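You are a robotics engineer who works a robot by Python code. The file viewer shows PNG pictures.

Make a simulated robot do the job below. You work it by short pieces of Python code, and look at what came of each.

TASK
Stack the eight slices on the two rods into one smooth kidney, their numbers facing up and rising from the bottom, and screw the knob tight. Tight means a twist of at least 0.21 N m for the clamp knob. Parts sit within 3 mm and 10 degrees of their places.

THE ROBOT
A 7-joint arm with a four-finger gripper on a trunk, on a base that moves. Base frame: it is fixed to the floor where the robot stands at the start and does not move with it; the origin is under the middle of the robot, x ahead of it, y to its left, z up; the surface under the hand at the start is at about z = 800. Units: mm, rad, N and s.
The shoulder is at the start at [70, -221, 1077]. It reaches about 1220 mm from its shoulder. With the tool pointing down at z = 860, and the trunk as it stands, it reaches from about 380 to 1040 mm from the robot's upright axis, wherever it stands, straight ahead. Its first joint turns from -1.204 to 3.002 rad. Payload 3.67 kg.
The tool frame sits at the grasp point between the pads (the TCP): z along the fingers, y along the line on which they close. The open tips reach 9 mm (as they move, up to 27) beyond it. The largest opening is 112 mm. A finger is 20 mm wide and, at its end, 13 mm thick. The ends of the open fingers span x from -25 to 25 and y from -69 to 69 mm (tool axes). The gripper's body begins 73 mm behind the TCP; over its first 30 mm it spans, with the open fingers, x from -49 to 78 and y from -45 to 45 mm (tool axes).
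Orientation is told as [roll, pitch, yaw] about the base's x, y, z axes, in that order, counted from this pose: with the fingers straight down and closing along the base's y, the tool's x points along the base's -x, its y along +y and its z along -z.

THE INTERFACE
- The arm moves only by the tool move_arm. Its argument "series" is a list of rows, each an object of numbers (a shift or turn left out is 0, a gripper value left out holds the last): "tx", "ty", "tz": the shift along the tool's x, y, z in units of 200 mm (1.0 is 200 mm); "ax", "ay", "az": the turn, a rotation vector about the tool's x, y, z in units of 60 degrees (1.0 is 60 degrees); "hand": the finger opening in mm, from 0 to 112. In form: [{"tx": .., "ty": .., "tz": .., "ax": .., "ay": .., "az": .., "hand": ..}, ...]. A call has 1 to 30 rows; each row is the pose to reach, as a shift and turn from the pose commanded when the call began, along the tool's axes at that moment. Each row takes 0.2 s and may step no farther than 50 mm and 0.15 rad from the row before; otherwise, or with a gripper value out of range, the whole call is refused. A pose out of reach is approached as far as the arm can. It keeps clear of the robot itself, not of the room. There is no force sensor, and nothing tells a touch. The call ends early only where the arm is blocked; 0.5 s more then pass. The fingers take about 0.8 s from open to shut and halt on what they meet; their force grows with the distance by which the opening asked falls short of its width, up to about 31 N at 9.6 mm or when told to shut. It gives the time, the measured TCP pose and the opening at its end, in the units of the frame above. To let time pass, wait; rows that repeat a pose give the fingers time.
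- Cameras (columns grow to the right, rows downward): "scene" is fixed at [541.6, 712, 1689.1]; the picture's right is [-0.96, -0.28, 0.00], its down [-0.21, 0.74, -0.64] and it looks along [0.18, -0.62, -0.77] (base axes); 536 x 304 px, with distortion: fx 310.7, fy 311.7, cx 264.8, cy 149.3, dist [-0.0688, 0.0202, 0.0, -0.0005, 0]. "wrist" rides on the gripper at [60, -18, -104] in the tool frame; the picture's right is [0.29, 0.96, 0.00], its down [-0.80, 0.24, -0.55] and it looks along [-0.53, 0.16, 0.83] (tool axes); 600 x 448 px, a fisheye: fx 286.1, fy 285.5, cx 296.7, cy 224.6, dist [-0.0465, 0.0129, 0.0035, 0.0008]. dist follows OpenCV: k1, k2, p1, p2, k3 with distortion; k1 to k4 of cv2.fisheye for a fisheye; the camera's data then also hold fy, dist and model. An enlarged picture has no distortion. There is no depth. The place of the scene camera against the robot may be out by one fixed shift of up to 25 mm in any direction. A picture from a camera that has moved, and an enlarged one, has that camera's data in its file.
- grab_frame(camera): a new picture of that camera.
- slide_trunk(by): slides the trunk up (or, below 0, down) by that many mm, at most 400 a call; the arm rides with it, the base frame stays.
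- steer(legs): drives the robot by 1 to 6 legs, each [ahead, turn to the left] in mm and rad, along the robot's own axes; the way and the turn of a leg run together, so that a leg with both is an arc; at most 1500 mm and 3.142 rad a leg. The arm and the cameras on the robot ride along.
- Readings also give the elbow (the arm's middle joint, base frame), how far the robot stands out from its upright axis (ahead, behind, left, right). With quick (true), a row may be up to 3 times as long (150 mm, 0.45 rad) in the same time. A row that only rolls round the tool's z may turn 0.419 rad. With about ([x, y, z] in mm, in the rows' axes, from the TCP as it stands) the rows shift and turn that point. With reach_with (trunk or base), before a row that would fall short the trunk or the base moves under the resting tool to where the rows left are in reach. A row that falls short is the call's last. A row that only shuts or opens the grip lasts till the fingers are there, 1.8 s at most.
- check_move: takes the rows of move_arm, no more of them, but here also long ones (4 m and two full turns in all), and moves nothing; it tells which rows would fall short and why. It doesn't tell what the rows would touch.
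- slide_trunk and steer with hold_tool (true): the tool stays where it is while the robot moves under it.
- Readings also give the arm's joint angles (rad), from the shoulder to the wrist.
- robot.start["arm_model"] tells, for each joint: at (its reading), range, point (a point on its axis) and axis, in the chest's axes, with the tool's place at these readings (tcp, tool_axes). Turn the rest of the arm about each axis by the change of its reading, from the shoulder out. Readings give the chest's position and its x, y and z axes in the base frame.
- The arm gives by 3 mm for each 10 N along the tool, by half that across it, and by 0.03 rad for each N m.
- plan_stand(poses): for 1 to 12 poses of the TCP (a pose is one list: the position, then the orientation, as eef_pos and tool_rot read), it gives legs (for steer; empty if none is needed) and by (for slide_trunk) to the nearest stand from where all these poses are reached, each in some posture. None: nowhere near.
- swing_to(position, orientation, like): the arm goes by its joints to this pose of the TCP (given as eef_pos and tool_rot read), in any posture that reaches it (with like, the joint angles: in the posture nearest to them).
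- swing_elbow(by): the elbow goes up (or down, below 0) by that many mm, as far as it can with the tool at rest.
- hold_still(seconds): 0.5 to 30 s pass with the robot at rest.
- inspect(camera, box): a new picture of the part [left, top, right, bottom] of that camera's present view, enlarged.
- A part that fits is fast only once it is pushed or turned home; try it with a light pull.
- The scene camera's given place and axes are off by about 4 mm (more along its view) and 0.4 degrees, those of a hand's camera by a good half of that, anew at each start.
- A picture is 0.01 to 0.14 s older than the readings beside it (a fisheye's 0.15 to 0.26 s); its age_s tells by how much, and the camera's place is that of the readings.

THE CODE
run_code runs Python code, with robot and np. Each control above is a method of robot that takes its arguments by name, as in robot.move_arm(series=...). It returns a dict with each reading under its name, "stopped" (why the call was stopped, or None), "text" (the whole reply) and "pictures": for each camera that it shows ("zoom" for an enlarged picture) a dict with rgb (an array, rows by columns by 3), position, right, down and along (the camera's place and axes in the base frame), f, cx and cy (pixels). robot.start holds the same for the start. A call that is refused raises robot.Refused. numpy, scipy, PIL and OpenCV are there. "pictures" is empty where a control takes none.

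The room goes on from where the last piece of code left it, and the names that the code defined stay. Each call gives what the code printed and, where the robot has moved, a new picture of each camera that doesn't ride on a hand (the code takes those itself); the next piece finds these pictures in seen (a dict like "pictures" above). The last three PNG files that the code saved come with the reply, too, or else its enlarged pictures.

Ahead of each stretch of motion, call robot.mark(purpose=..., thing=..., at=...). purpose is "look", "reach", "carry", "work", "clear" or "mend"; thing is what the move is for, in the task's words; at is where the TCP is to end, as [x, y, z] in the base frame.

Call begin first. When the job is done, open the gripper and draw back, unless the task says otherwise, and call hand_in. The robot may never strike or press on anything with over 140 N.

Request:
begin()

```text
The code runs in /workdir/runs/start0.
time_s: 0.0
eef_pos: [506.6, 180.1, 1210.9]
tool_rot: [-0.001, 0.0, -0.001]
width: 112.1
joint angles: [2.96, -0.089, 0.782, 1.765, -0.07, -1.185, 0.81]
elbow: [189.9, -150.6, 1580.4]
trunk travel left (down, up): [-525.0, 315.0]
robot x, y, heading: [-1.7, 2.1, -0.001]
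stands out: [572.0, 280.0, 300.0, 300.0]
chest position: [1.4, -0.3, 1077.4]
chest axes: [[1.0, 0.0, -0.0001], [0.0, 1.0, 0.0001], [0.0001, -0.0001, 1.0]]
at 0 s; pictures: scene
```

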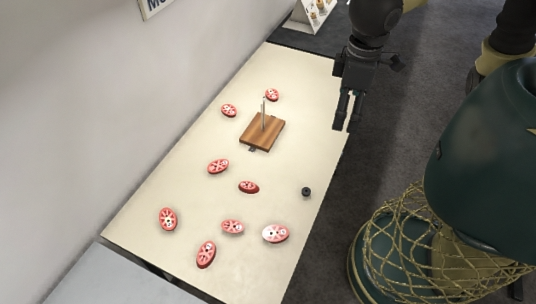

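```python
print(robot.start.keys())
print(robot.start['text'])
print(robot.start['arm_model'])
for k,v in robot.start['pictures'].items(): print(k,{a:b for a,b in v.items() if a!='rgb'})
from PIL import Image
r=robot.grab_frame(camera='wrist')
print(r['text']); print({a:b for a,b in r['pictures']['wrist'].items() if a!='rgb'})
Image.fromarray(r['pictures']['wrist']['rgb']).save('w0.png')
z=robot.inspect(camera='scene',box=[200,70,320,170])
print(z['text']); print({a:b for a,b in z['pictures']['zoom'].items() if a!='rgb'}, z['pictures']['zoom']['rgb'].shape)
Image.fromarray(z['pictures']['zoom']['rgb']).save('z0.png')
z=robot.inspect(camera='scene',box=[140,145,330,280])
Image.fromarray(z['pictures']['zoom']['rgb']).save('z1.png')
```

```text
dict_keys(['stopped', 'text', 'time_s', 'eef_pos', 'tool_rot', 'width', 'joint angles', 'elbow', 'trunk travel left (down, up)', 'robot x, y, heading', 'stands out', 'chest position', 'chest axes', 'pictures', 'arm_model'])
time_s: 0.0
eef_pos: [506.6, 180.1, 1210.9]
tool_rot: [-0.001, 0.0, -0.001]
width: 112.1
joint angles: [2.96, -0.089, 0.782, 1.765, -0.07, -1.185, 0.81]
elbow: [189.9, -150.6, 1580.4]
trunk travel left (down, up): [-525.0, 315.0]
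robot x, y, heading: [-1.7, 2.1, -0.001]
stands out: [572.0, 280.0, 300.0, 300.0]
chest position: [1.4, -0.3, 1077.4]
chest axes: [[1.0, 0.0, -0.0001], [0.0, 1.0, 0.0001], [0.0001, -0.0001, 1.0]]
{'at': [2.96008, -0.08919, 0.78121, 1.76523, -0.07016, -1.1856, 0.80931], 'range': [[-1.15192, 2.96706], [-0.40143, 2.56563], [-2.56563, 2.56563], [0.03491, 2.51327], [-2.86234, 2.86234], [-2.00713, 2.00713], [-3.00197, 3.00197]], 'point': [[69.9, -136.1, 0.1], [69.9, -221.4, 0.1], [97.9, -207.5, 152.9], [188.5, -149.3, 502.6], [298.0, -38.1, 478.7], [506.7, 180.8, 356.1], [506.7, 180.8, 301.1]], 'axis': [[0.0, -1.0, 0.0001], [0.9836, 0.0, -0.1805], [0.1798, 0.0892, 0.9797], [-0.704, 0.7073, 0.0648], [0.6394, 0.6708, -0.3756], [0.7239, -0.6899, 0.0001], [0.0002, 0.0, -1.0]], 'slides': [False, False, False, False, False, False, False], 'tcp': [506.8, 180.8, 134.6], 'tool_axes': [[-1.0, -0.0001, -0.0002], [-0.0001, 1.0, 0.0], [0.0002, 0.0, -1.0]]}
scene {'position': array([ 541.6,  712. , 1689.1]), 'right': array([-0.9611, -0.2761,  0.    ]), 'down': array([-0.2121,  0.7382, -0.6404]), 'along': array([ 0.1768, -0.6155, -0.768 ]), 'f': 310.7, 'cx': 264.8, 'cy': 149.3, 'fy': 311.7, 'dist': array([-0.0688,  0.0202,  0.    , -0.0005,  0.    ]), 'model': 'radial', 'age_s': 0.041}
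wrist {'position': array([ 446.8,  161.9, 1314.9]), 'right': array([-2.880e-01,  9.577e-01, -3.000e-04]), 'down': array([0.7975, 0.24  , 0.5535]), 'along': array([ 0.5301,  0.1591, -0.8329]), 'f': 286.1, 'cx': 296.7, 'cy': 224.6, 'fy': 285.5, 'dist': array([-0.0465,  0.0129,  0.0035,  0.0008]), 'model': 'fisheye', 'age_s': 0.257}
taken
{'position': array([ 446.8,  161.9, 1314.9]), 'right': array([-2.880e-01,  9.577e-01, -3.000e-04]), 'down': array([0.7975, 0.24  , 0.5535]), 'along': array([ 0.5301,  0.1591, -0.8329]), 'f': 286.1, 'cx': 296.7, 'cy': 224.6, 'fy': 285.5, 'dist': array([-0.0465,  0.0129,  0.0035,  0.0008]), 'model': 'fisheye', 'age_s': 0.257}
3.05 times; it has an f, cx and cy of its own
{'position': array([ 541.6,  712. , 1689.1]), 'right': array([-0.9611, -0.2761,  0.    ]), 'down': array([-0.2121,  0.7382, -0.6404]), 'along': array([ 0.1768, -0.6155, -0.768 ]), 'f': 948.1, 'cx': 282.7, 'cy': 242.9, 'age_s': 0.041} (306, 536, 3)
at 0 s; pictures: w0.png, z0.png, z1.png
```

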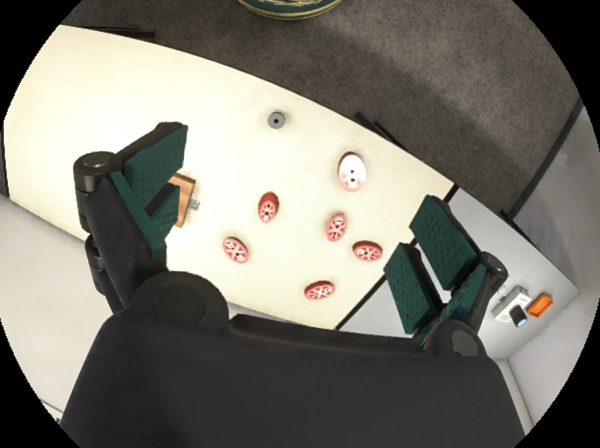

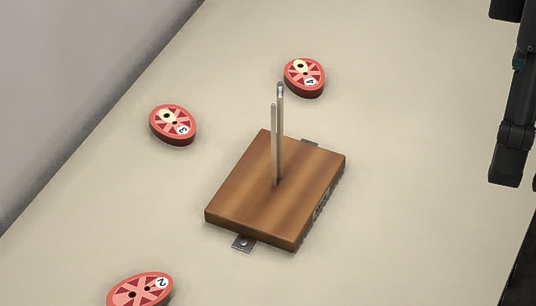

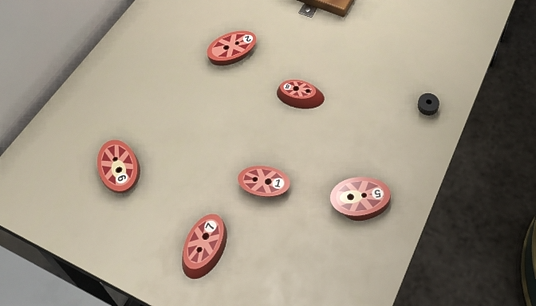

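```python
import cv2, pickle
def zoom(cam,cx,cy,hw,hh=None):
    if hh is None: hh=hw*(304/536 if cam=='scene' else 448/600)
    z=robot.inspect(camera=cam,box=[int(round(cx-hw)),int(round(cy-hh)),int(round(cx+hw)),int(round(cy+hh))])
    return z['pictures']['zoom']
def mont(ims,nc,name):
    h=max(i.shape[0] for i in ims); w=max(i.shape[1] for i in ims)
    nr=(len(ims)+nc-1)//nc
    M=np.zeros((nr*h,nc*w,3),np.uint8)
    for k,i in enumerate(ims):
        M[(k//nc)*h:(k//nc)*h+i.shape[0],(k%nc)*w:(k%nc)*w+i.shape[1]]=i
    Image.fromarray(M).save(name)
spx={1:(233,227),2:(218,166),3:(229,110),4:(272,95),5:(275,234),6:(168,219),7:(206,254),8:(249,186),'knob':(306,191),'rod':(263,112),'base':(262,132)}
SZ={k:zoom('scene',*p,44) for k,p in spx.items()}
for k,z in SZ.items(): print(k,z['rgb'].shape,z['f'],z['cx'],z['cy'],z['along'])
def cc(im,w,h):
    H,W=im.shape[:2]; return im[H//2-h//2:H//2+h//2,W//2-w//2:W//2+w//2]
mont([cv2.resize(cc(SZ[k]['rgb'],220,220),None,fx=2,fy=2,interpolation=cv2.INTER_CUBIC) for k in [1,2,3,4,5,6,7,8,'knob']],3,'a.png')
mont([cv2.resize(SZ[k]['rgb'],None,fx=2,fy=2,interpolation=cv2.INTER_CUBIC) for k in ['rod','base']],1,'b.png')
wpx={1:(337,227),2:(235,250),5:(352,171),6:(319,291),7:(367,251),8:(268,207),'knob':(276,120),'base':(185,200)}
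WZ={k:zoom('wrist',*p,50) for k,p in wpx.items()}
for k,z in WZ.items(): print(k,z['rgb'].shape,z['f'],z['cx'],z['cy'],z['along'])
mont([cv2.resize(cc(WZ[k]['rgb'],300,300),None,fx=1.5,fy=1.5,interpolation=cv2.INTER_CUBIC) for k in WZ],3,'c.png')
```

```text
1 (306, 536, 3) 1870.7 461.5 -317.2 [ 0.1768 -0.6155 -0.768 ]
2 (306, 536, 3) 1880.6 553.0 51.4 [ 0.1768 -0.6155 -0.768 ]
3 (306, 536, 3) 1880.6 486.1 391.5 [ 0.1768 -0.6155 -0.768 ]
4 (306, 536, 3) 1880.6 223.9 482.2 [ 0.1768 -0.6155 -0.768 ]
5 (306, 536, 3) 1873.4 205.4 -360.0 [ 0.1768 -0.6155 -0.768 ]
6 (306, 536, 3) 1839.7 849.3 -264.0 [ 0.1768 -0.6155 -0.768 ]
7 (306, 536, 3) 1836.7 621.0 -472.0 [ 0.1768 -0.6155 -0.768 ]
8 (306, 536, 3) 1884.3 364.5 -69.7 [ 0.1768 -0.6155 -0.768 ]
knob (306, 536, 3) 1875.2 17.0 -99.5 [ 0.1768 -0.6155 -0.768 ]
rod (306, 536, 3) 1884.3 278.8 379.2 [ 0.1768 -0.6155 -0.768 ]
base (306, 536, 3) 1887.9 285.0 258.2 [ 0.1768 -0.6155 -0.768 ]
1 (600, 600, 3) 1645.8 55.8 285.2 [ 0.5301  0.1591 -0.8329]
2 (600, 600, 3) 1571.4 664.3 147.8 [ 0.5301  0.1591 -0.8329]
5 (600, 600, 3) 1552.5 -29.1 616.1 [ 0.5301  0.1591 -0.8329]
6 (600, 600, 3) 1596.8 163.6 -95.5 [ 0.5301  0.1591 -0.8329]
7 (600, 600, 3) 1541.3 -110.1 143.2 [ 0.5301  0.1591 -0.8329]
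8 (600, 600, 3) 1652.2 475.1 407.2 [ 0.5301  0.1591 -0.8329]
knob (600, 600, 3) 1521.3 426.8 912.6 [ 0.5301  0.1591 -0.8329]
base (600, 600, 3) 1364.8 899.5 437.9 [ 0.5301  0.1591 -0.8329]
at 0 s; pictures: a.png, b.png, c.png
```

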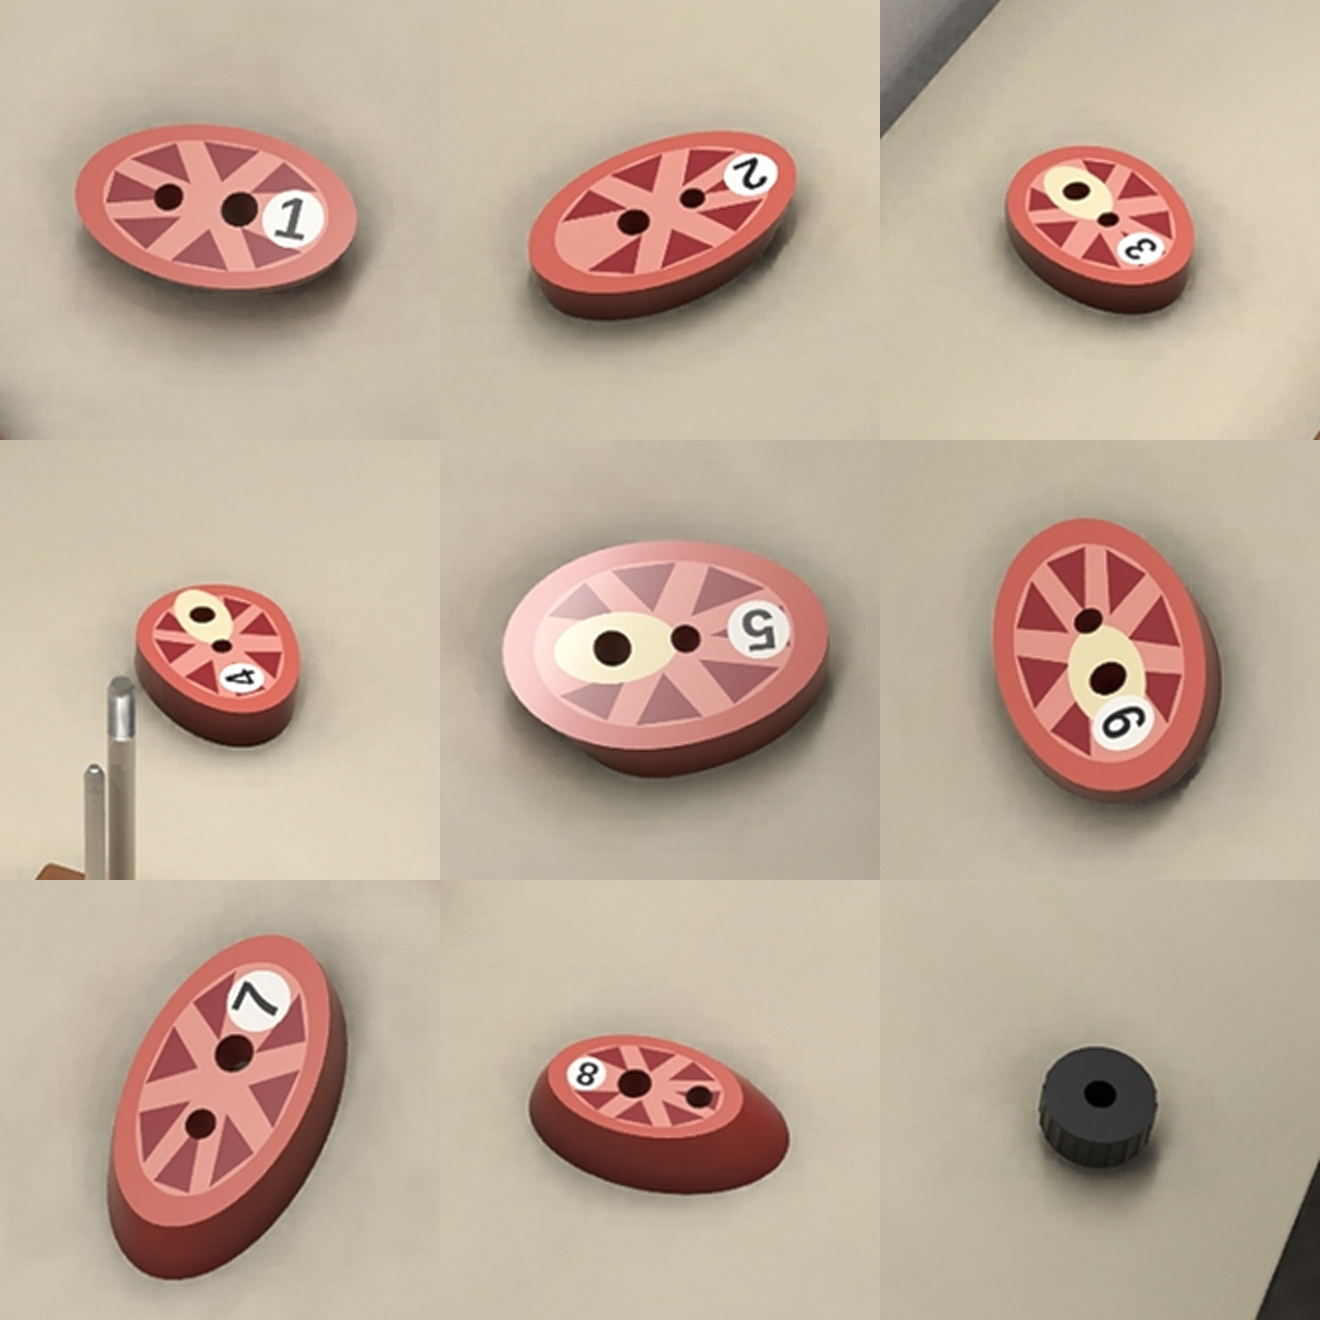

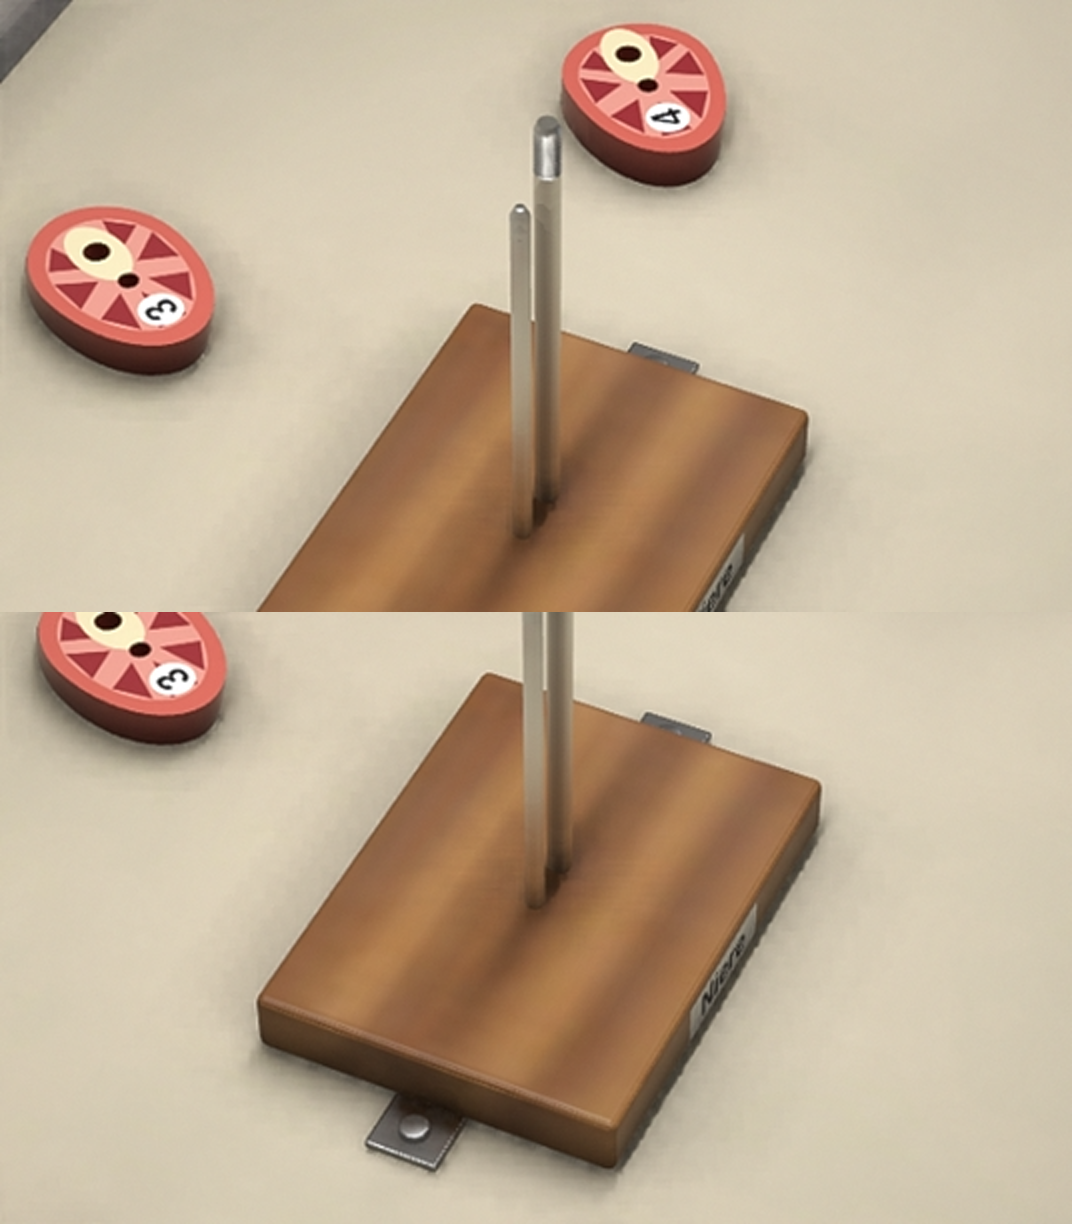

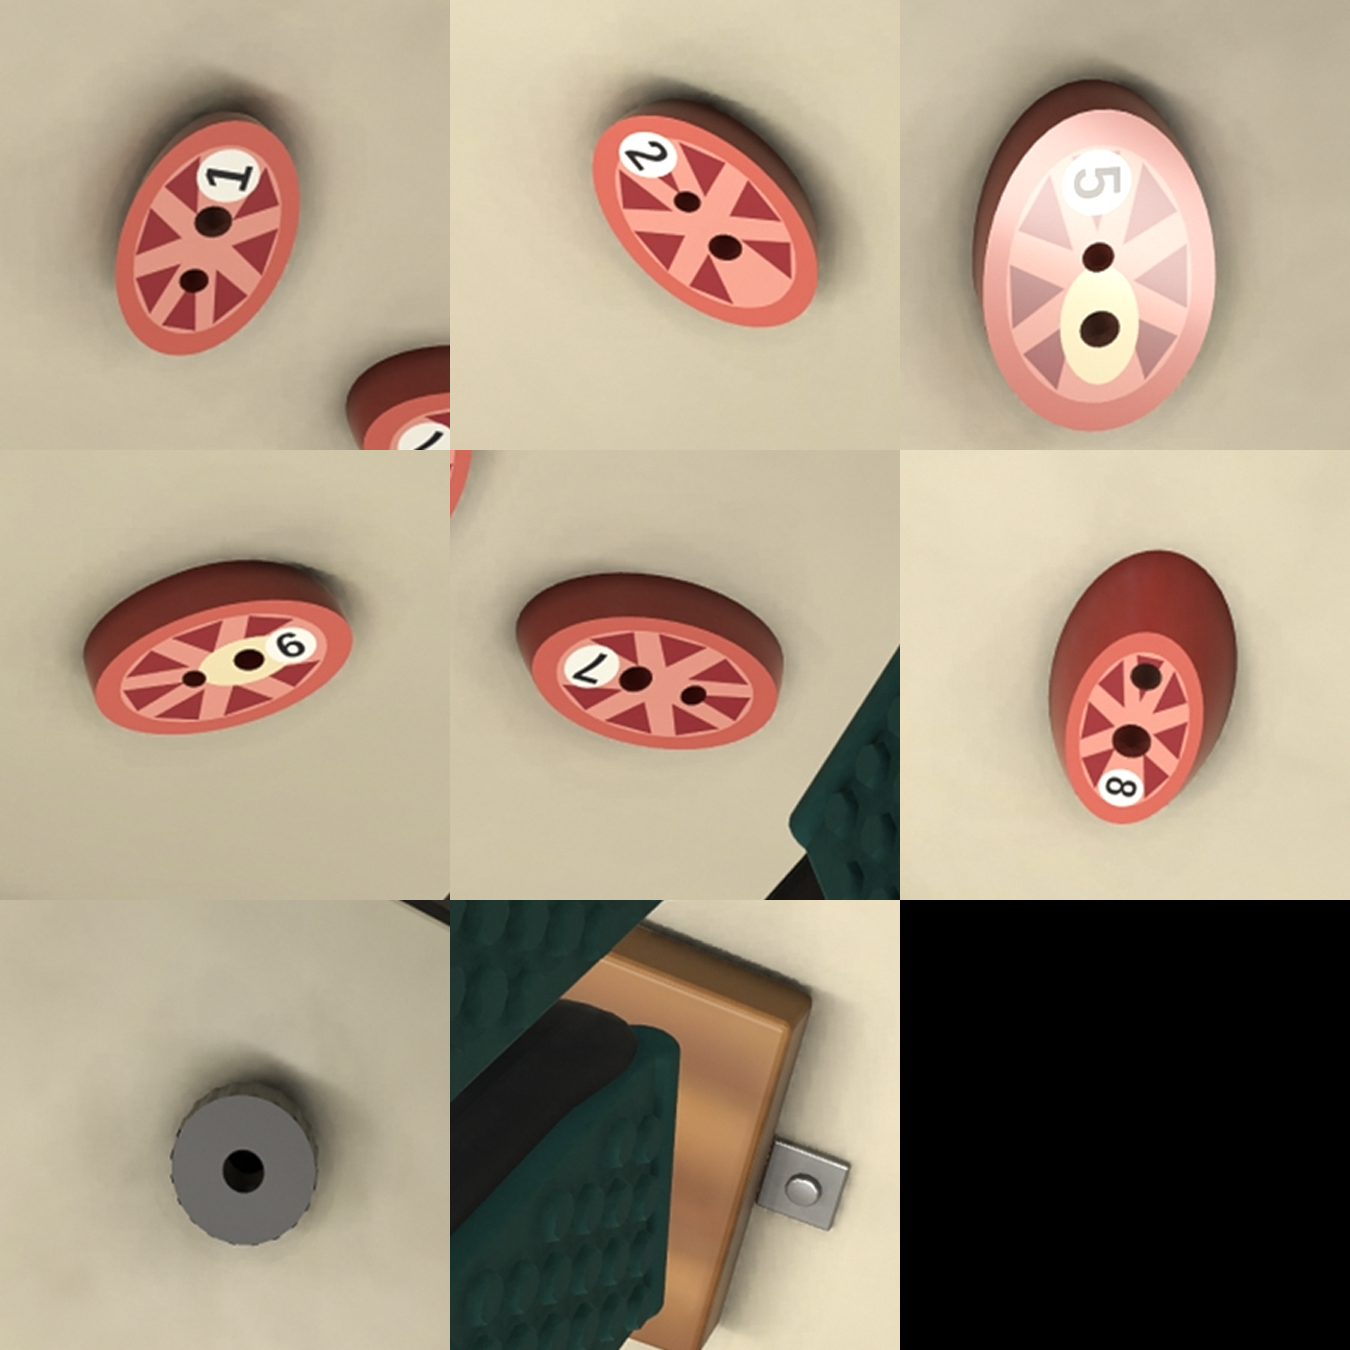

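```python
from scipy import ndimage as ndi
from scipy.optimize import least_squares
from scipy.spatial.transform import Rotation as Rot
np.set_printoptions(precision=2,suppress=True,linewidth=160)
def ray(p,u,v):
    d=p['along']+p['right']*(u-p['cx'])/p['f']+p['down']*(v-p['cy'])/p['f']
    return d/np.linalg.norm(d)
def proj(p,X):
    X=np.asarray(X,float); d=X-p['position']
    z=d@p['along']
    return np.stack([p['cx']+p['f']*(d@p['right'])/z,p['cy']+p['f']*(d@p['down'])/z],-1)
def onz(p,u,v,z,shift=0):
    d=ray(p,u,v); o=p['position']+shift
    return o+d*(z-o[2])/d[2]
def tri(rays):
    A=np.zeros((3,3));b=np.zeros(3)
    for o,d in rays:
        M=np.eye(3)-np.outer(d,d);A+=M;b+=M@o
    X=np.linalg.solve(A,b)
    return X,[np.linalg.norm(np.cross(X-o,d)) for o,d in rays]
def blob(p,u,v,r=14):
    # dark blob near u,v : subpixel centre + area
    im=p['rgb'][...,0].astype(float)
    u0,v0=int(round(u)),int(round(v))
    sub=im[v0-r:v0+r+1,u0-r:u0+r+1]
    lo=np.percentile(sub[r-2:r+3,r-2:r+3],50)
    th=lo+0.45*(np.percentile(sub,70)-lo)
    s=cv2.resize(sub,None,fx=4,fy=4,interpolation=cv2.INTER_CUBIC)
    L,n=ndi.label(s<th); l=L[4*r+2,4*r+2]
    m=ndi.binary_fill_holes(L==l)
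    ys,xs=np.nonzero(m)
    return (xs.mean()+.5)/4-.5+u0-r,(ys.mean()+.5)/4-.5+v0-r,m.sum()/16
# approx px in montages
sa={1:[(239,209),(168,197)],2:[(633,221),(692,198)],3:[(1076,190),(1108,219)],4:[(202,614),(221,645)],5:[(612,648),(685,638)],6:[(1108,677),(1088,620)],7:[(233,1053),(200,1124)],8:[(634,1083),(699,1097)],'knob':[(1100,1094)]}
SH={}
for i,k in enumerate(sa):
    SH[k]=[blob(SZ[k],(x-(i%3)*440)/2+268-110,(y-(i//3)*440)/2+153-110) for x,y in sa[k]]
wa={1:[(213,221),(194,281)],2:[(725,247),(686,201)],5:[(1099,328),(1098,256)],6:[(249,659),(194,679)],7:[(635,678),(693,694)],8:[(1131,740),(1146,676)],'knob':[(243,1170)]}
WH={}
for i,k in enumerate(wa):
    WH[k]=[blob(WZ[k],(x-(i%3)*450)/1.5+150,(y-(i//3)*450)/1.5+150,r=19) for x,y in wa[k]]
for k in WH:
    for j in range(len(WH[k])):
        X,e=tri([(SZ[k]['position'],ray(SZ[k],*SH[k][j][:2])),(WZ[k]['position'],ray(WZ[k],*WH[k][j][:2]))])
        print(k,j,X,np.array(e),SH[k][j][2],WH[k][j][2])
```

```text
1 0 [742.09 336.82 826.21] [3.39 3.39] 245.0625 391.9375
1 1 [760.09 338.66 825.98] [3.6 3.6] 150.8125 234.5625
2 0 [876.76 148.16 829.8 ] [5.78 5.78] 156.625 292.0625
2 1 [863.66 135.86 830.37] [5.71 5.71] 93.125 186.5625
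5 0 [631.2  327.11 827.86] [1.79 1.79] 259.0625 484.875
5 1 [614.8  319.83 828.34] [1.55 1.55] 155.875 312.1875
6 0 [942.32 377.28 823.03] [5.52 5.52] 226.4375 220.1875
6 1 [954.63 364.24 823.24] [5.69 5.69] 134.5625 131.625
7 0 [793.76 428.82 823.02] [3.75 3.75] 277.25 280.4375
7 1 [794.79 446.86 822.6 ] [3.73 3.73] 178.125 170.6875
8 0 [750.81 188.9  831.29] [4.12 4.12] 183.0 434.625
8 1 [732.79 188.18 831.72] [3.89 3.89] 113.6875 292.3125
knob 0 [560.63 159.21 837.57] [1.16 1.16] 166.0 604.75
at 0 s; pictures: none, as the robot has not moved
```

```python
def fitshift(zt):
    def res(p):
        r=[]
        R=Rot.from_rotvec(p[3:6]/1000).as_matrix()
        for k in WH:
            if k=='knob': continue
            for j in range(2):
                Xw=onz(WZ[k],*WH[k][j][:2],zt)
                d=R@ray(SZ[k],*SH[k][j][:2]); o=SZ[k]['position']+p[:3]
                Xs=o+d*(zt-o[2])/d[2]
                r+=list((Xw-Xs)[:2]/0.3)
        return np.r_[r,p[3:6]/7,p[:3]/15]
    s=least_squares(res,np.zeros(6)); return s.x,s.cost
for zt in [810,815,820,825]:
    print(zt,*fitshift(zt))
zt=817
sp,_=fitshift(zt)
def fixs(p):
    q=dict(p);R=Rot.from_rotvec(sp[3:6]/1000).as_matrix()
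    q['position']=p['position']+sp[:3]
    for a in ['right','down','along']: q[a]=R@p[a]
    return q
P0={}
for k in SH:
    P0[k]=[onz(fixs(SZ[k]),*h[:2],zt) for h in SH[k]]
    if k!='knob':
        d=P0[k][1]-P0[k][0]
        dia=[]
        for h,X in zip(SH[k],P0[k]):
            q=fixs(SZ[k]); D=X-q['position']; zc=D@q['along']; dist=np.linalg.norm(D)
            A=h[2]*zc**2/q['f']**2*(zc/dist)/abs(D[2]/dist); dia.append(2*np.sqrt(A/np.pi))
        print(k,P0[k][0],P0[k][1],round(np.linalg.norm(d),2),round(np.degrees(np.arctan2(d[1],d[0])),1),np.array(dia))
    else: print(k,P0[k])
q=fixs(SZ['rod'])
for zb in [816,820,824]:
  for nm,foot,top in [('big',(546/2,497/2),(546/2,124/2)),('small',(523/2,533/2),(519.5/2,208/2))]:
    F=onz(q,*foot,zb); X,e=tri([(F,np.array([0,0,1.])),(q['position'],ray(q,*top))]); print(zb,nm,F,X,np.array(e))
q=fixs(SZ['base'])
for u,v in [(487,674),(821,783),(616,1125),(259,997)]: print(onz(q,u/2,(v-612)/2,820))
F=onz(q,616/2,(1168-612)/2,800);print(F,tri([(F,np.array([0,0,1.])),(q['position'],ray(q,616/2,(1125-612)/2))]))
S0=robot.start['pictures']['scene']
def und(p,u,v):
    K=np.array([[p['f'],0,p['cx']],[0,p['fy'],p['cy']],[0,0,1]])
    pt=np.array([[[u,v]]],float)
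    xy=(cv2.fisheye.undistortPoints(pt,K,np.array(p['dist'])) if p['model']=='fisheye' else cv2.undistortPoints(pt,K,np.array(p['dist'])))[0,0]
    return p['cx']+p['f']*xy[0],p['cy']+p['f']*xy[1]
for u,v in [(265,42),(100,235),(281,303),(349,135),(333,60)]: print('table',onz(fixs(S0),*und(S0,u,v),800))
```

```text
810 [ -0.82   5.91 -18.25   0.58  -2.     6.43] 2.677197386516544
815 [ -1.69   0.44 -21.76   0.55  -1.94   6.41] 2.8905731582388996
820 [ -2.55  -5.02 -25.28   0.52  -1.87   6.39] 3.296517315607901
825 [ -3.42 -10.49 -28.79   0.48  -1.8    6.36] 3.895034180632942
1 [743.96 341.   817.  ] [761.81 342.83 817.  ] 17.95 5.9 [8.98 7.07]
2 [881.06 150.65 817.  ] [868.3  138.07 817.  ] 17.92 -135.4 [8.87 6.89]
3 [ 949.11 -135.23  817.  ] [ 934.15 -125.31  817.  ] 17.96 146.5 [8.76 6.77]
4 [ 807.87 -281.68  817.  ] [ 796.86 -267.47  817.  ] 17.98 127.8 [8.73 6.82]
5 [633.6  331.18 817.  ] [617.3  323.83 817.  ] 17.89 -155.7 [9.01 7.01]
6 [941.6  381.38 817.  ] [954.02 368.36 817.  ] 18.0 -46.3 [8.94 7.01]
7 [793.74 432.77 817.  ] [794.51 450.65 817.  ] 17.9 87.5 [8.99 7.07]
8 [755.23 191.41 817.  ] [737.28 190.59 817.  ] 17.97 -177.4 [8.92 7.  ]
knob [array([564.76, 159.4 , 817.  ])]
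816 big [774.62 -69.95 816.  ] [774.31 -70.04 967.04] [0.33 0.33]
816 small [777.08 -53.21 816.  ] [776.97 -53.24 949.47] [0.11 0.11]
820 big [773.52 -66.28 820.  ] [773.21 -66.37 970.33] [0.32 0.32]
820 small [775.96 -49.62 820.  ] [775.86 -49.65 952.84] [0.11 0.11]
824 big [772.41 -62.61 824.  ] [772.1  -62.7  973.62] [0.32 0.32]
824 small [774.84 -46.03 824.  ] [774.74 -46.06 956.22] [0.11 0.11]
[ 820.25 -142.5   820.  ]
[ 704.28 -124.47  820.  ]
[727.73  29.   820.  ]
[844.47  10.91 820.  ]
[727.63  28.84 800.  ] (array([727.7 ,  28.86, 819.85]), [np.float64(0.07353114983769021), np.float64(0.07353114983768985)])
table [ 946.29 -670.06  800.  ]
table [1126.45  478.41  800.  ]
table [557.99 503.98 800.  ]
table [ 458.39 -139.12  800.  ]
table [ 587.04 -610.4   800.  ]
at 0 s; pictures: none, as the robot has not moved
```

```python
g=zoom('scene',355,90,88)
g2=zoom('scene',348,110,44)
mont([cv2.resize(g['rgb'],None,fx=2,fy=2,interpolation=cv2.INTER_CUBIC),cv2.resize(g2['rgb'],None,fx=2,fy=2,interpolation=cv2.INTER_CUBIC)],1,'a.png')
w1=zoom('wrist',140,210,110);w2=zoom('wrist',450,270,110)
mont([w1['rgb'],w2['rgb']],2,'b.png')
def wrap(a): return (a+np.pi)%(2*np.pi)-np.pi
ang={k:np.arctan2(*(P0[k][1]-P0[k][0])[1::-1]) for k in range(1,9)}
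poses=[list((P0[k][0]+P0[k][1])/2+[0,0,10])+[0,0,0] for k in range(1,9)]+[[565,159,830,0,0,0],[774,-60,1030,0,0,1.42],[774,-60,1030,0,0,-1.72]]
print(robot.plan_stand(poses=[[float(x) for x in p] for p in poses])['text'])
```

```text
legs: [[0.0, 0.983], [270.4, 0.0], [0.0, -0.983]]
by: -100.0
at 0 s; pictures: scene, a.png, b.png
```

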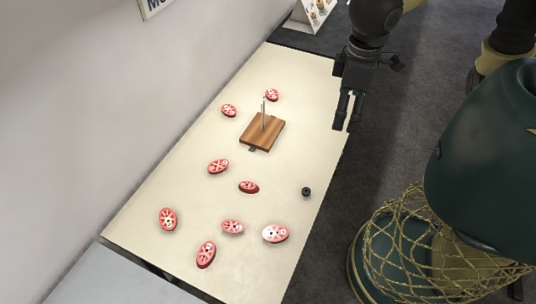

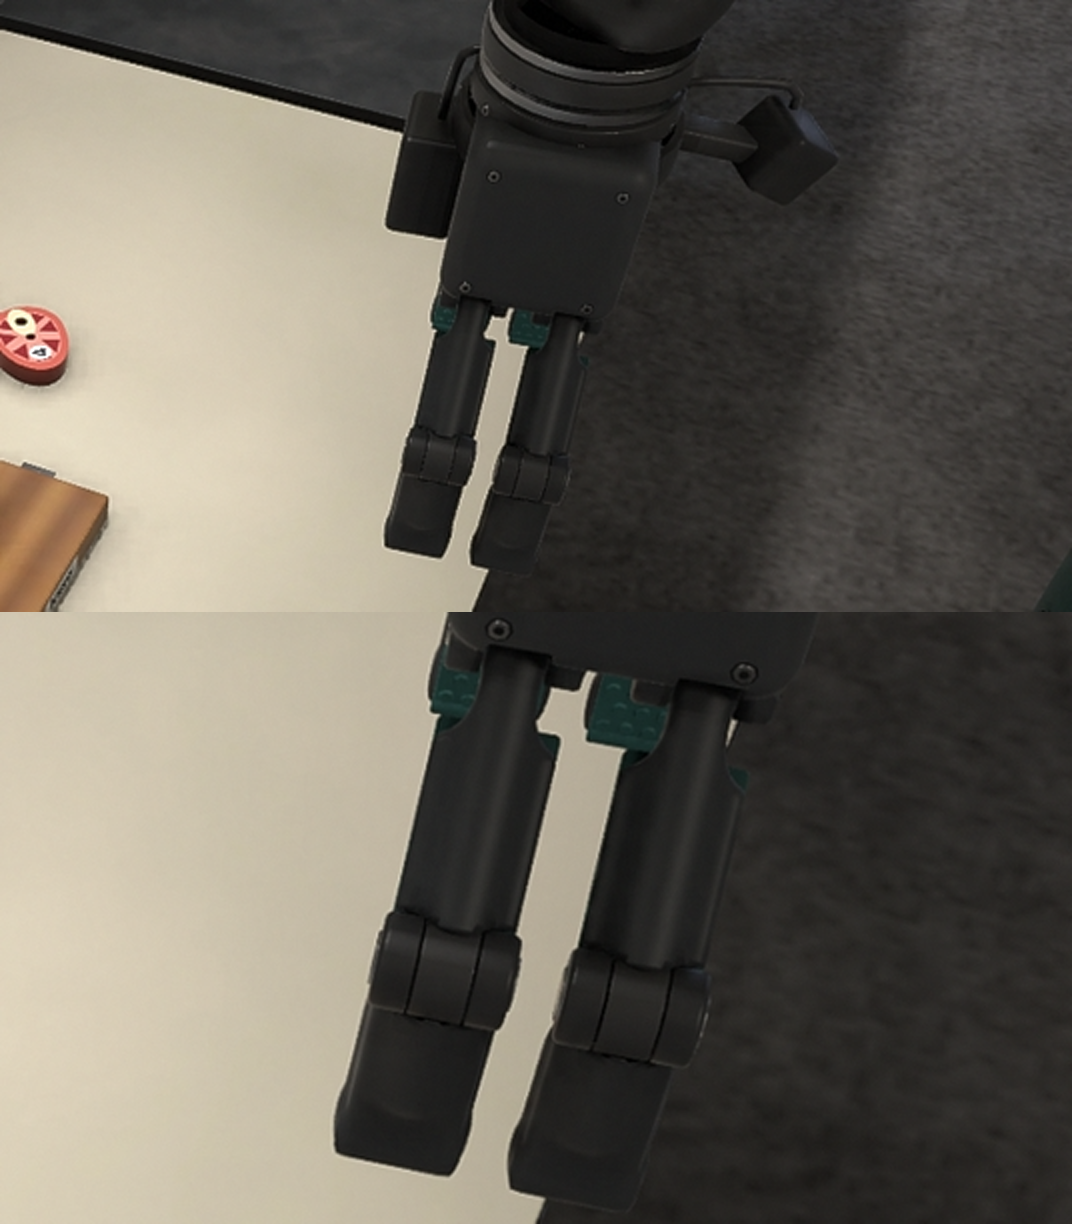

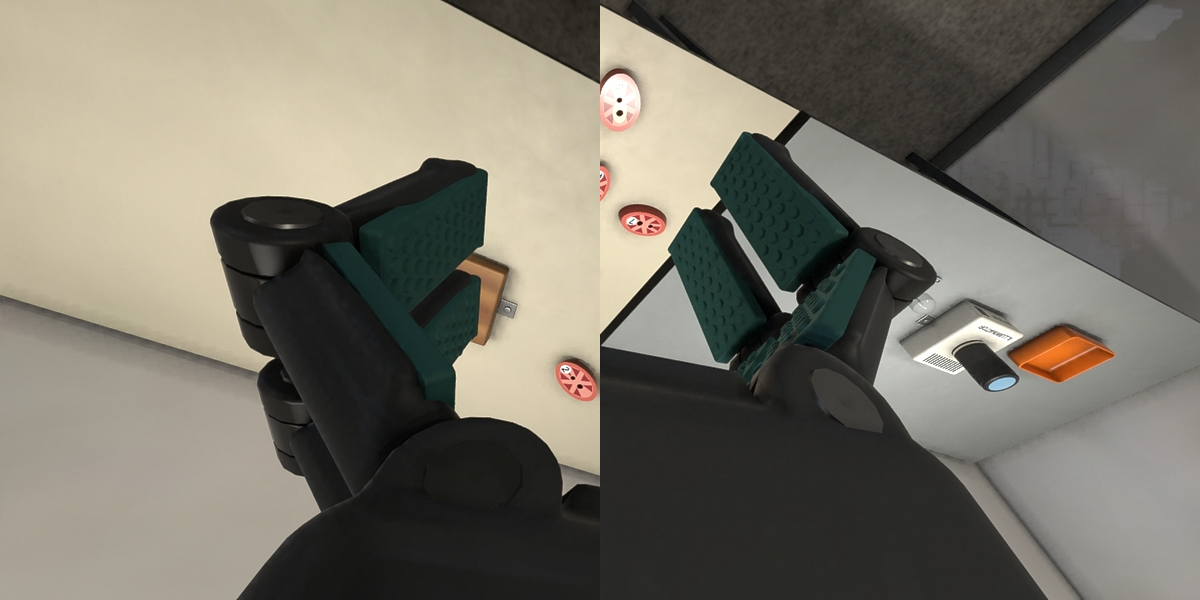

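```python
R0=np.diag([-1.,1,-1])
def Rof(rpy): return Rot.from_euler('xyz',rpy).as_matrix()@R0
def rpyof(R): return Rot.from_matrix(R@R0).as_euler('xyz')
def Rty(th,yaw): return Rof([0,-np.radians(th),np.radians(yaw)])
def row(p0,Rr0,p,R,hand=None):
    t=Rr0.T@(np.asarray(p,float)-p0)/200; a=Rot.from_matrix(Rr0.T@R).as_rotvec()/(np.pi/3)
    d=dict(tx=float(t[0]),ty=float(t[1]),tz=float(t[2]),ax=float(a[0]),ay=float(a[1]),az=float(a[2]))
    if hand is not None: d['hand']=float(hand)
    return d
st=robot.start
pS=np.array(st['eef_pos']);RS=Rof(st['tool_rot'])
def sim(stand,way,n=3):
    bx,by,h,dz=stand; Rh=Rot.from_euler('z',h).as_matrix()
    rows=[]
    for (p,th,yaw) in way:
        pp=Rh.T@(np.array(p,float)-[bx,by,dz]); rows.append(row(pS,RS,pp,Rh.T@Rty(th,yaw)))
    return robot.check_move(series=rows)
def tcp(c,th,yaw,off=(15,0,14)): return np.array(c,float)-Rty(th,yaw)@np.array(off,float)
C={k:(P0[k][0]+P0[k][1])/2 for k in range(1,9)}
rodm=np.array([774.6,-58,0])
way=[(tcp(C[1]+[0,0,100],45,6),45,6),(tcp(C[1],45,6),45,6),(tcp(rodm+[0,100,1020],45,60),45,60),(tcp(rodm+[0,0,1010],45,81),45,81),(tcp(rodm+[0,0,836],45,81),45,81),
 (tcp(rodm+[0,-80,1000],45,81),45,81),(tcp(C[2]+[0,0,200],45,45),45,45),(tcp(C[2],45,45),45,45),(tcp(rodm+[0,100,1020],45,-30),45,-30),(tcp(rodm+[0,0,1010],45,-99),45,-99),(tcp(rodm+[0,0,852],45,-99),45,-99)]
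for stand in [(0,0,0,0),(134,34,0.5,0),(150,225,0,-100),(120,120,0.3,0)]:
    r=sim(stand,way); print(stand,r['text'],'\n')
print(r.keys())
```

```text
(0, 0, 0, 0) every row is in reach 

(134, 34, 0.5, 0) every row is in reach 

(150, 225, 0, -100) every row is in reach 

(120, 120, 0.3, 0) every row is in reach 

dict_keys(['stopped', 'text', 'every row is in reach', 'pictures'])
at 0 s; pictures: scene
```

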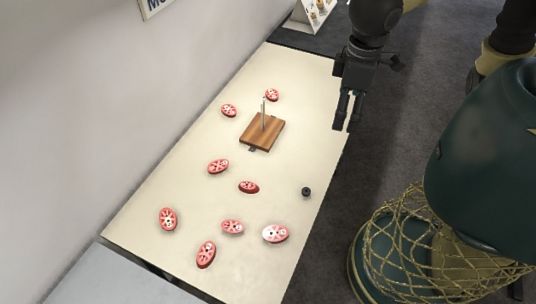

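```python
def pick(k,th,yaw):
    off=(15,0,14) if th>25 else (0,0,10)
    return [(tcp(C[k]+[0,0,150],th,yaw,off),th,yaw),(tcp(C[k],th,yaw,off),th,yaw),(tcp(C[k]+[0,0,200],th,yaw,off),th,yaw)]
def place(th,yaw,z):
    off=(15,0,14) if th>25 else (0,0,10)
    return [(tcp(rodm+[0,0,1010],th,yaw,off),th,yaw),(tcp(rodm+[0,0,z],th,yaw,off),th,yaw)]
C['k']=np.array([565,159,817.])
seqs={'3':pick(3,40,-33)+place(40,-99,868),'4':pick(4,0,-52)+place(0,-99,884),'5':pick(5,0,24)+place(0,-99,900),'6':pick(6,0,-46)+place(0,81,916),'7':pick(7,0,87)+place(0,81,932),'8':pick(8,0,3)+place(0,-99,948),'k':pick('k',0,0)+place(0,90,965)+place(0,170,965)[1:]+place(0,30,965)[1:]+place(0,-120,965)[1:]}
for stand in [(0,0,0,0),(140,0,0,0),(134,34,0.5,0),(145,22,0.3,0),(150,225,0,-100)]:
    print('STAND',stand)
    for k,w in seqs.items():
        t=sim(stand,w)['text']
        if 'every row' not in t: print(k,t)
# gripper body geometry from the scene picture
q=fixs(g)
def ony(p,u,v,y):
    d=ray(p,u,v);o=p['position'];return o+d*(y-o[1])/d[1]
for nm,(u,v),ys in [('tipL',(385,545),[249]),('tipR',(532,575),[249]),('bodyL',(441,288),[225,215]),('bodyR',(598,320),[225,215]),('boxbl',(386,228),[190,200,210]),('boxbr',(444,238),[190,200,210]),('boxtl',(405,140),[190,200,210])]:
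    for y in ys: print(nm,RS.T@(ony(q,u/2,v/2,y)-pS))
```

```text
STAND (0, 0, 0, 0)
6 would fall short: row 1, 2, 3, 4 (row 1: joint 2 at its end (1 is at the shoulder); short by 94.0 mm and 0.14 rad; another posture of the arm reaches the last pose; with reach_with the robot looks for a place from which the rows are in reach)
7 would fall short: row 1, 2, 3 (row 1: joint 2 at its end (1 is at the shoulder); short by 29.0 mm and 0.087 rad; another posture of the arm reaches the last pose; with reach_with the robot looks for a place from which the rows are in reach)
STAND (140, 0, 0, 0)
STAND (134, 34, 0.5, 0)
4 would fall short: row 4 (row 4: joint 7 at its end (1 is at the shoulder); short by 9.0 mm and 0.035 rad; another posture of the arm reaches the last pose; with reach_with the robot looks for a place from which the rows are in reach)
k would fall short: row 8 (row 8: joint 1, 7 at its end (1 is at the shoulder); short by 1.0 mm and 0.314 rad; another posture of the arm reaches the last pose; with reach_with the robot looks for a place from which the rows are in reach)
STAND (145, 22, 0.3, 0)
STAND (150, 225, 0, -100)
tipL [-25.41  68.93   8.22]
tipR [24.97 68.88  8.24]
bodyL [-26.63  44.84 -84.94]
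bodyL [-26.51  34.85 -77.3 ]
bodyR [ 22.47  44.79 -83.38]
bodyR [ 23.6   34.8  -75.71]
boxbl [-48.22   9.87 -78.33]
boxbl [-47.91  19.86 -85.58]
boxbl [-47.61  29.85 -92.83]
boxbr [-28.99   9.85 -78.33]
boxbr [-29.06  19.84 -85.58]
boxbr [-29.12  29.84 -92.83]
boxtl [ -47.8     9.84 -112.49]
boxtl [ -47.5    19.83 -119.08]
boxtl [ -47.21   29.82 -125.68]
at 0 s; pictures: scene
```

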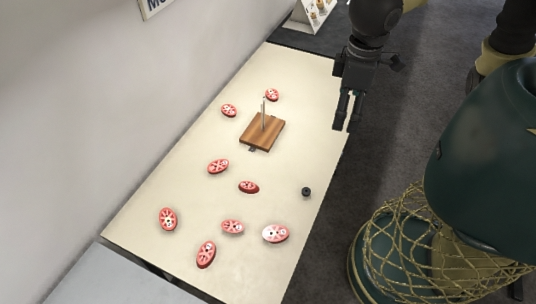

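```python
W0=robot.grab_frame(camera='wrist')['pictures']['wrist']
for nm,(u,v),z in [('footL',(153,34),20),('footR',(358,115),20),('basefront',(290,18),60),('basefront',(290,18),150),('edge',(60,25),800),('edge',(250,72),800),('edge',(450,184),800)]:
    print(nm,onz(W0,*und(W0,u,v),z))
for stand in [(110,0,0,0),(125,0,0,0)]:
    print('STAND',stand)
    for k,w in list(seqs.items())+[('12',way)]:
        t=sim(stand,w)['text']
        if 'every row' not in t: print(k,t)
a=zoom('wrist',260,60,150)
Image.fromarray(a['rgb']).save('a.png')
```

```text
footL [ 440.85 -539.4    20.  ]
footR [608.45 504.67  20.  ]
basefront [269.97  79.37  60.  ]
basefront [282.65  85.29 150.  ]
edge [ 422.96 -382.65  800.  ]
edge [490.15  89.34 800.  ]
edge [573.   554.33 800.  ]
STAND (110, 0, 0, 0)
STAND (125, 0, 0, 0)
Traceback (most recent call last):
  File "code8", line 9, in <module>
    a=zoom('wrist',260,60,150)
  File "code2", line 4, in zoom
    z=robot.inspect(camera=cam,box=[int(round(cx-hw)),int(round(cy-hh)),int(round(cx+hw)),int(round(cy+hh))])
Refused: -52 is not a number from 0 to 448
at 0 s; pictures: scene
```

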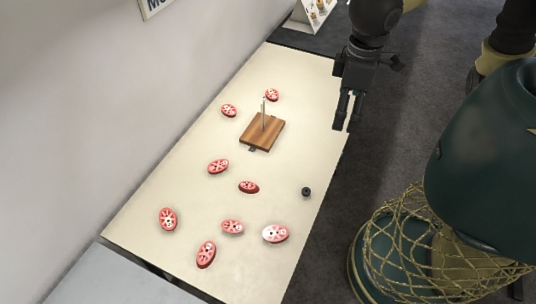

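```python
robot.mark(purpose='reach',thing='slice 1',at=[637,180,1211])
r=robot.steer(legs=[[130,0]])
print(r['text'])
last=r
W1=robot.grab_frame(camera='wrist')['pictures']['wrist']
Image.fromarray(W1['rgb']).save('w.png')
print({a:b for a,b in W1.items() if a!='rgb'})
```

```text
time_s: 1.3
eef_pos: [635.8, 180.5, 1212.9]
tool_rot: [-0.001, -0.002, -0.001]
width: 112.1
joint angles: [2.96, -0.089, 0.782, 1.765, -0.07, -1.187, 0.81]
elbow: [319.2, -151.2, 1582.2]
trunk travel left (down, up): [-525.0, 315.0]
robot x, y, heading: [128.2, 1.3, -0.001]
stands out: [569.0, 280.0, 300.0, 300.0]
chest position: [128.0, 0.5, 1076.9]
chest axes: [[1.0, -0.0001, 0.0017], [0.0001, 1.0, 0.0001], [-0.0017, -0.0001, 1.0]]
{'position': array([ 575.9,  162. , 1315.6]), 'right': array([-0.29,  0.96,  0.  ]), 'down': array([0.8 , 0.24, 0.55]), 'along': array([ 0.53,  0.16, -0.83]), 'f': 286.1, 'cx': 296.7, 'cy': 224.6, 'fy': 285.5, 'dist': array([-0.05,  0.01,  0.  ,  0.  ]), 'model': 'fisheye', 'age_s': 0.253}
at 1 s; pictures: scene, w.png
```

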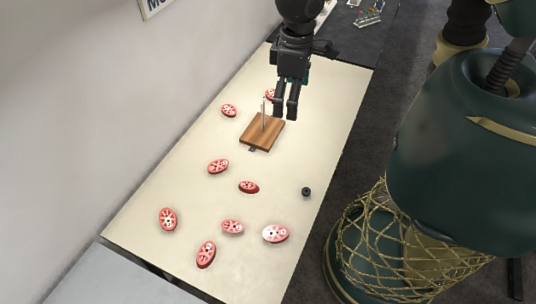

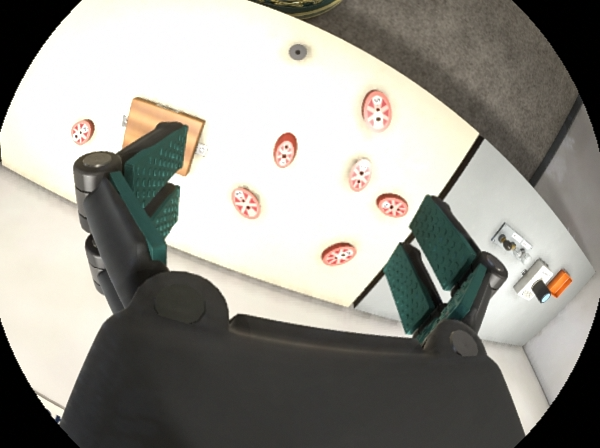

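```python
def axes(p): return np.stack([p['right'],p['down'],p['along']],1)
def pix(p,X):
    d=axes(p).T@(np.asarray(X,float)-p['position'])
    if p['model']=='fisheye':
        r=np.hypot(d[0],d[1]);th=np.arctan2(r,d[2]);k=p['dist']
        td=th*(1+k[0]*th**2+k[1]*th**4+k[2]*th**6+k[3]*th**8)
        return np.array([p['cx']+p['f']*td*d[0]/r,p['cy']+p['fy']*td*d[1]/r])
    x,y=d[:2]/d[2];r2=x*x+y*y;k=p['dist'];s=1+k[0]*r2+k[1]*r2*r2
    return np.array([p['cx']+p['f']*x*s,p['cy']+p['fy']*y*s])
def zoomat(cam,full,X,mm=50,minhw=None):
    W,H=(600,448) if cam=='wrist' else (536,304)
    u,v=pix(full,X); dist=np.linalg.norm(np.asarray(X)-full['position'])
    hw=max(minhw or (50 if cam=='wrist' else 44),full['f']*mm/dist)
    hh=hw if cam=='wrist' else hw*304/536
    hh=min(hh,H/2-1)
    u=np.clip(u,hw,W-hw);v=np.clip(v,hh,H-hh)
    return robot.inspect(camera=cam,box=[int(u-hw),int(v-hh),int(u+hw),int(v+hh)])['pictures']['zoom']
def samp(p,X,ch=None):
    uv=proj(p,X.reshape(-1,3))
    im=p['rgb'].astype(np.float32)
    if ch is None:
        return np.stack([ndi.map_coordinates(im[...,c],[uv[:,1],uv[:,0]],order=1) for c in range(3)],-1).reshape(X.shape)
    return ndi.map_coordinates(im[...,ch],[uv[:,1],uv[:,0]],order=1).reshape(X.shape[:-1])
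def rect(p,c,ex,ey,hx,hy,s=0.15):
    a=np.arange(-hx,hx,s);b=np.arange(-hy,hy,s)
    X=np.asarray(c)[None,None]+a[None,:,None]*ex+b[::-1][:,None,None]*ey
    return np.clip(samp(p,X),0,255).astype(np.uint8)
EX,EY,EZ=np.eye(3)
def findhole(p,c,rad,ex=EX,ey=EY,search=6):
    # coarse: ring template, fine: edge fit.  returns 3D point on the plane, radius, rms
    s=0.25;h=search+rad+2.5
    a=np.arange(-h,h+1e-6,s);X=c[None,None]+a[None,:,None]*ex+a[:,None,None]*ey
    I=samp(p,X,0)
    t=np.arange(-rad-2,rad+2+1e-6,s);rr=np.hypot(*np.meshgrid(t,t))
    inn=(rr<rad-0.3)&(rr>rad-2);out=(rr>rad+0.3)&(rr<rad+1.8)
    K=(out/out.sum()-inn/inn.sum()).astype(np.float32)
    M=cv2.matchTemplate(I.astype(np.float32),K,cv2.TM_CCORR)
    j,i=np.unravel_index(M.argmax(),M.shape)
    c=c+(a[i]-t[0])*ex+(a[j]-t[0])*ey
    for it in range(3):
        ph=np.arange(0,2*np.pi,np.pi/36);rs=np.arange(rad-1.6,rad+1.6,0.05)
        D=np.cos(ph)[:,None]*ex+np.sin(ph)[:,None]*ey
        V=samp(p,c[None,None]+rs[None,:,None]*D[:,None,:],0)
        G=np.clip(ndi.gaussian_filter1d(V,3,axis=1,order=1),0,None)
        G=np.clip(G-0.4*G.max(1,keepdims=True),0,None)
        re=(G*rs).sum(1)/(G.sum(1)+1e-9)
        f=least_squares(lambda x:x[0]*np.cos(ph)+x[1]*np.sin(ph)+x[2]-re,[0,0,rad],loss='soft_l1',f_scale=0.1)
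        c=c+f.x[0]*ex+f.x[1]*ey
    return c,f.x[2],np.sqrt(np.mean(f.fun**2))
# database of views: nominal camera pose, and observations as directions in the camera frame
VIEWS=[];OBS=[]
def addview(cam,p):
    if cam=='scene':
        for i,v in enumerate(VIEWS):
            if v['cam']=='scene': return i
    VIEWS.append(dict(cam=cam,pos=np.array(p['position']),R=axes(p)));return len(VIEWS)-1
CAL=dict(he=np.zeros(6),sc=sp.copy(),dv={})
def campose(i,he=None,sc=None,dv=None):
    v=VIEWS[i]
    if v['cam']=='scene':
        sc=CAL['sc'] if sc is None else sc
        return v['pos']+sc[:3],Rot.from_rotvec(sc[3:]/1000).as_matrix()@v['R']
    he=CAL['he'] if he is None else he
    if dv is None: dv=CAL['dv'].get(i,np.zeros(6))
    return v['pos']+v['R']@he[:3]+dv[:3],Rot.from_rotvec(dv[3:]/1000).as_matrix()@v['R']@Rot.from_rotvec(he[3:]/1000).as_matrix()
def fix(p,i):
    o,R=campose(i);q=dict(p);q['position']=o;q['right'],q['down'],q['along']=R.T;return q
def addobs(i,name,X,sig=0.3):
    o,R=campose(i);d=R.T@(X-o);OBS.append((i,name,d/np.linalg.norm(d),sig))
PT={}
for k in range(1,9): PT[(k,0)]=P0[k][0].copy();PT[(k,1)]=P0[k][1].copy()
PT[('k',0)]=np.array([564.8,159.4,817.])
RAD={0:4.5,1:3.5}
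def holes(i,p,k,search=6,add=True):
    q=fix(p,i);out=[]
    for j in ([0] if k=='k' else [0,1]):
        c,rd,e=findhole(q,PT[(k,j)],4.0 if k=='k' else RAD[j],search=search)
        print('view',i,k,j,c-PT[(k,j)],round(rd,2),round(e,2))
        if add and e<0.35: addobs(i,(k,j),c,0.25*1000/p['f'] if False else 0.2e3/p['f']+0.1)
        out.append(c)
    return out
iS=addview('scene',SZ[1])
for k in range(1,9): holes(iS,SZ[k],k)
holes(iS,SZ['knob'],'k')
i0=addview('wrist',WZ[1])
for k in [1,2,5,6,7,8]: holes(i0,WZ[k],k)
holes(i0,WZ['knob'],'k')
i1=addview('wrist',W1)
Z1={k:zoomat('wrist',W1,C[k]) for k in [1,2,4,5,6,7,8,'k']}
for k in Z1: holes(i1,Z1[k],k)
mont([rect(fix(Z1[k],i1),C[k],EX,EY,50,50,0.25) for k in Z1],4,'a.png')
```

```text
view 0 1 0 [ 0.01 -0.    0.  ] 4.54 0.04
view 0 1 1 [-0.03  0.    0.  ] 3.55 0.03
view 0 2 0 [0.01 0.03 0.  ] 4.49 0.06
view 0 2 1 [0.01 0.05 0.  ] 3.5 0.04
view 0 3 0 [-0.01  0.07  0.  ] 4.42 0.06
view 0 3 1 [-0.    0.11  0.  ] 3.44 0.06
view 0 4 0 [-0.02  0.08  0.  ] 4.39 0.06
view 0 4 1 [-0.02  0.1   0.  ] 3.44 0.06
view 0 5 0 [ 0.03 -0.02  0.  ] 4.54 0.03
view 0 5 1 [0.03 0.01 0.  ] 3.55 0.03
view 0 6 0 [ 0.02 -0.01  0.  ] 4.51 0.05
view 0 6 1 [-0.01  0.02  0.  ] 3.53 0.03
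view 0 7 0 [ 0.   -0.01  0.  ] 4.54 0.03
view 0 7 1 [ 0.   -0.05  0.  ] 3.56 0.03
view 0 8 0 [-0.01  0.02  0.  ] 4.51 0.04
view 0 8 1 [0.09 0.02 0.  ] 3.54 0.04
view 0 k 0 [-0.01  0.01  0.  ] 4.22 0.04
view 1 1 0 [0.1  0.05 0.  ] 4.55 0.03
view 1 1 1 [0.08 0.05 0.  ] 3.57 0.03
view 1 2 0 [0.26 0.18 0.  ] 4.54 0.03
view 1 2 1 [0.22 0.15 0.  ] 3.55 0.04
view 1 5 0 [-0.08  0.09  0.  ] 4.56 0.02
view 1 5 1 [-0.14  0.08  0.  ] 3.56 0.03
view 1 6 0 [-0.03 -0.12  0.  ] 4.5 0.04
view 1 6 1 [-0.07 -0.06  0.  ] 3.53 0.05
view 1 7 0 [0.15 0.08 0.  ] 4.53 0.04
view 1 7 1 [0.13 0.08 0.  ] 3.52 0.03
view 1 8 0 [0.12 0.05 0.  ] 4.57 0.03
view 1 8 1 [0.15 0.03 0.  ] 3.59 0.05
view 1 k 0 [-0.39  0.1   0.  ] 4.32 0.02
view 2 1 0 [-0.48  2.49  0.  ] 4.61 0.03
view 2 1 1 [-0.33  2.56  0.  ] 3.61 0.02
view 2 2 0 [1.26 1.59 0.  ] 4.62 0.03
view 2 2 1 [1.07 1.44 0.  ] 3.62 0.02
view 2 4 0 [ 0.06 -2.78  0.  ] 4.49 0.06
view 2 4 1 [-0.06 -2.64  0.  ] 3.49 0.06
view 2 5 0 [-1.52  2.2   0.  ] 4.61 0.02
view 2 5 1 [-1.68  2.1   0.  ] 3.61 0.01
view 2 6 0 [1.89 3.74 0.  ] 4.57 0.02
view 2 6 1 [2.03 3.72 0.  ] 3.59 0.03
view 2 7 0 [0.17 3.72 0.  ] 4.58 0.03
view 2 7 1 [0.16 3.91 0.  ] 3.59 0.02
view 2 8 0 [-0.22  1.61  0.  ] 4.63 0.02
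view 2 8 1 [-0.36  1.57  0.  ] 3.63 0.02
view 2 k 0 [-2.3   1.25  0.  ] 4.36 0.03
at 1 s; pictures: a.png
```

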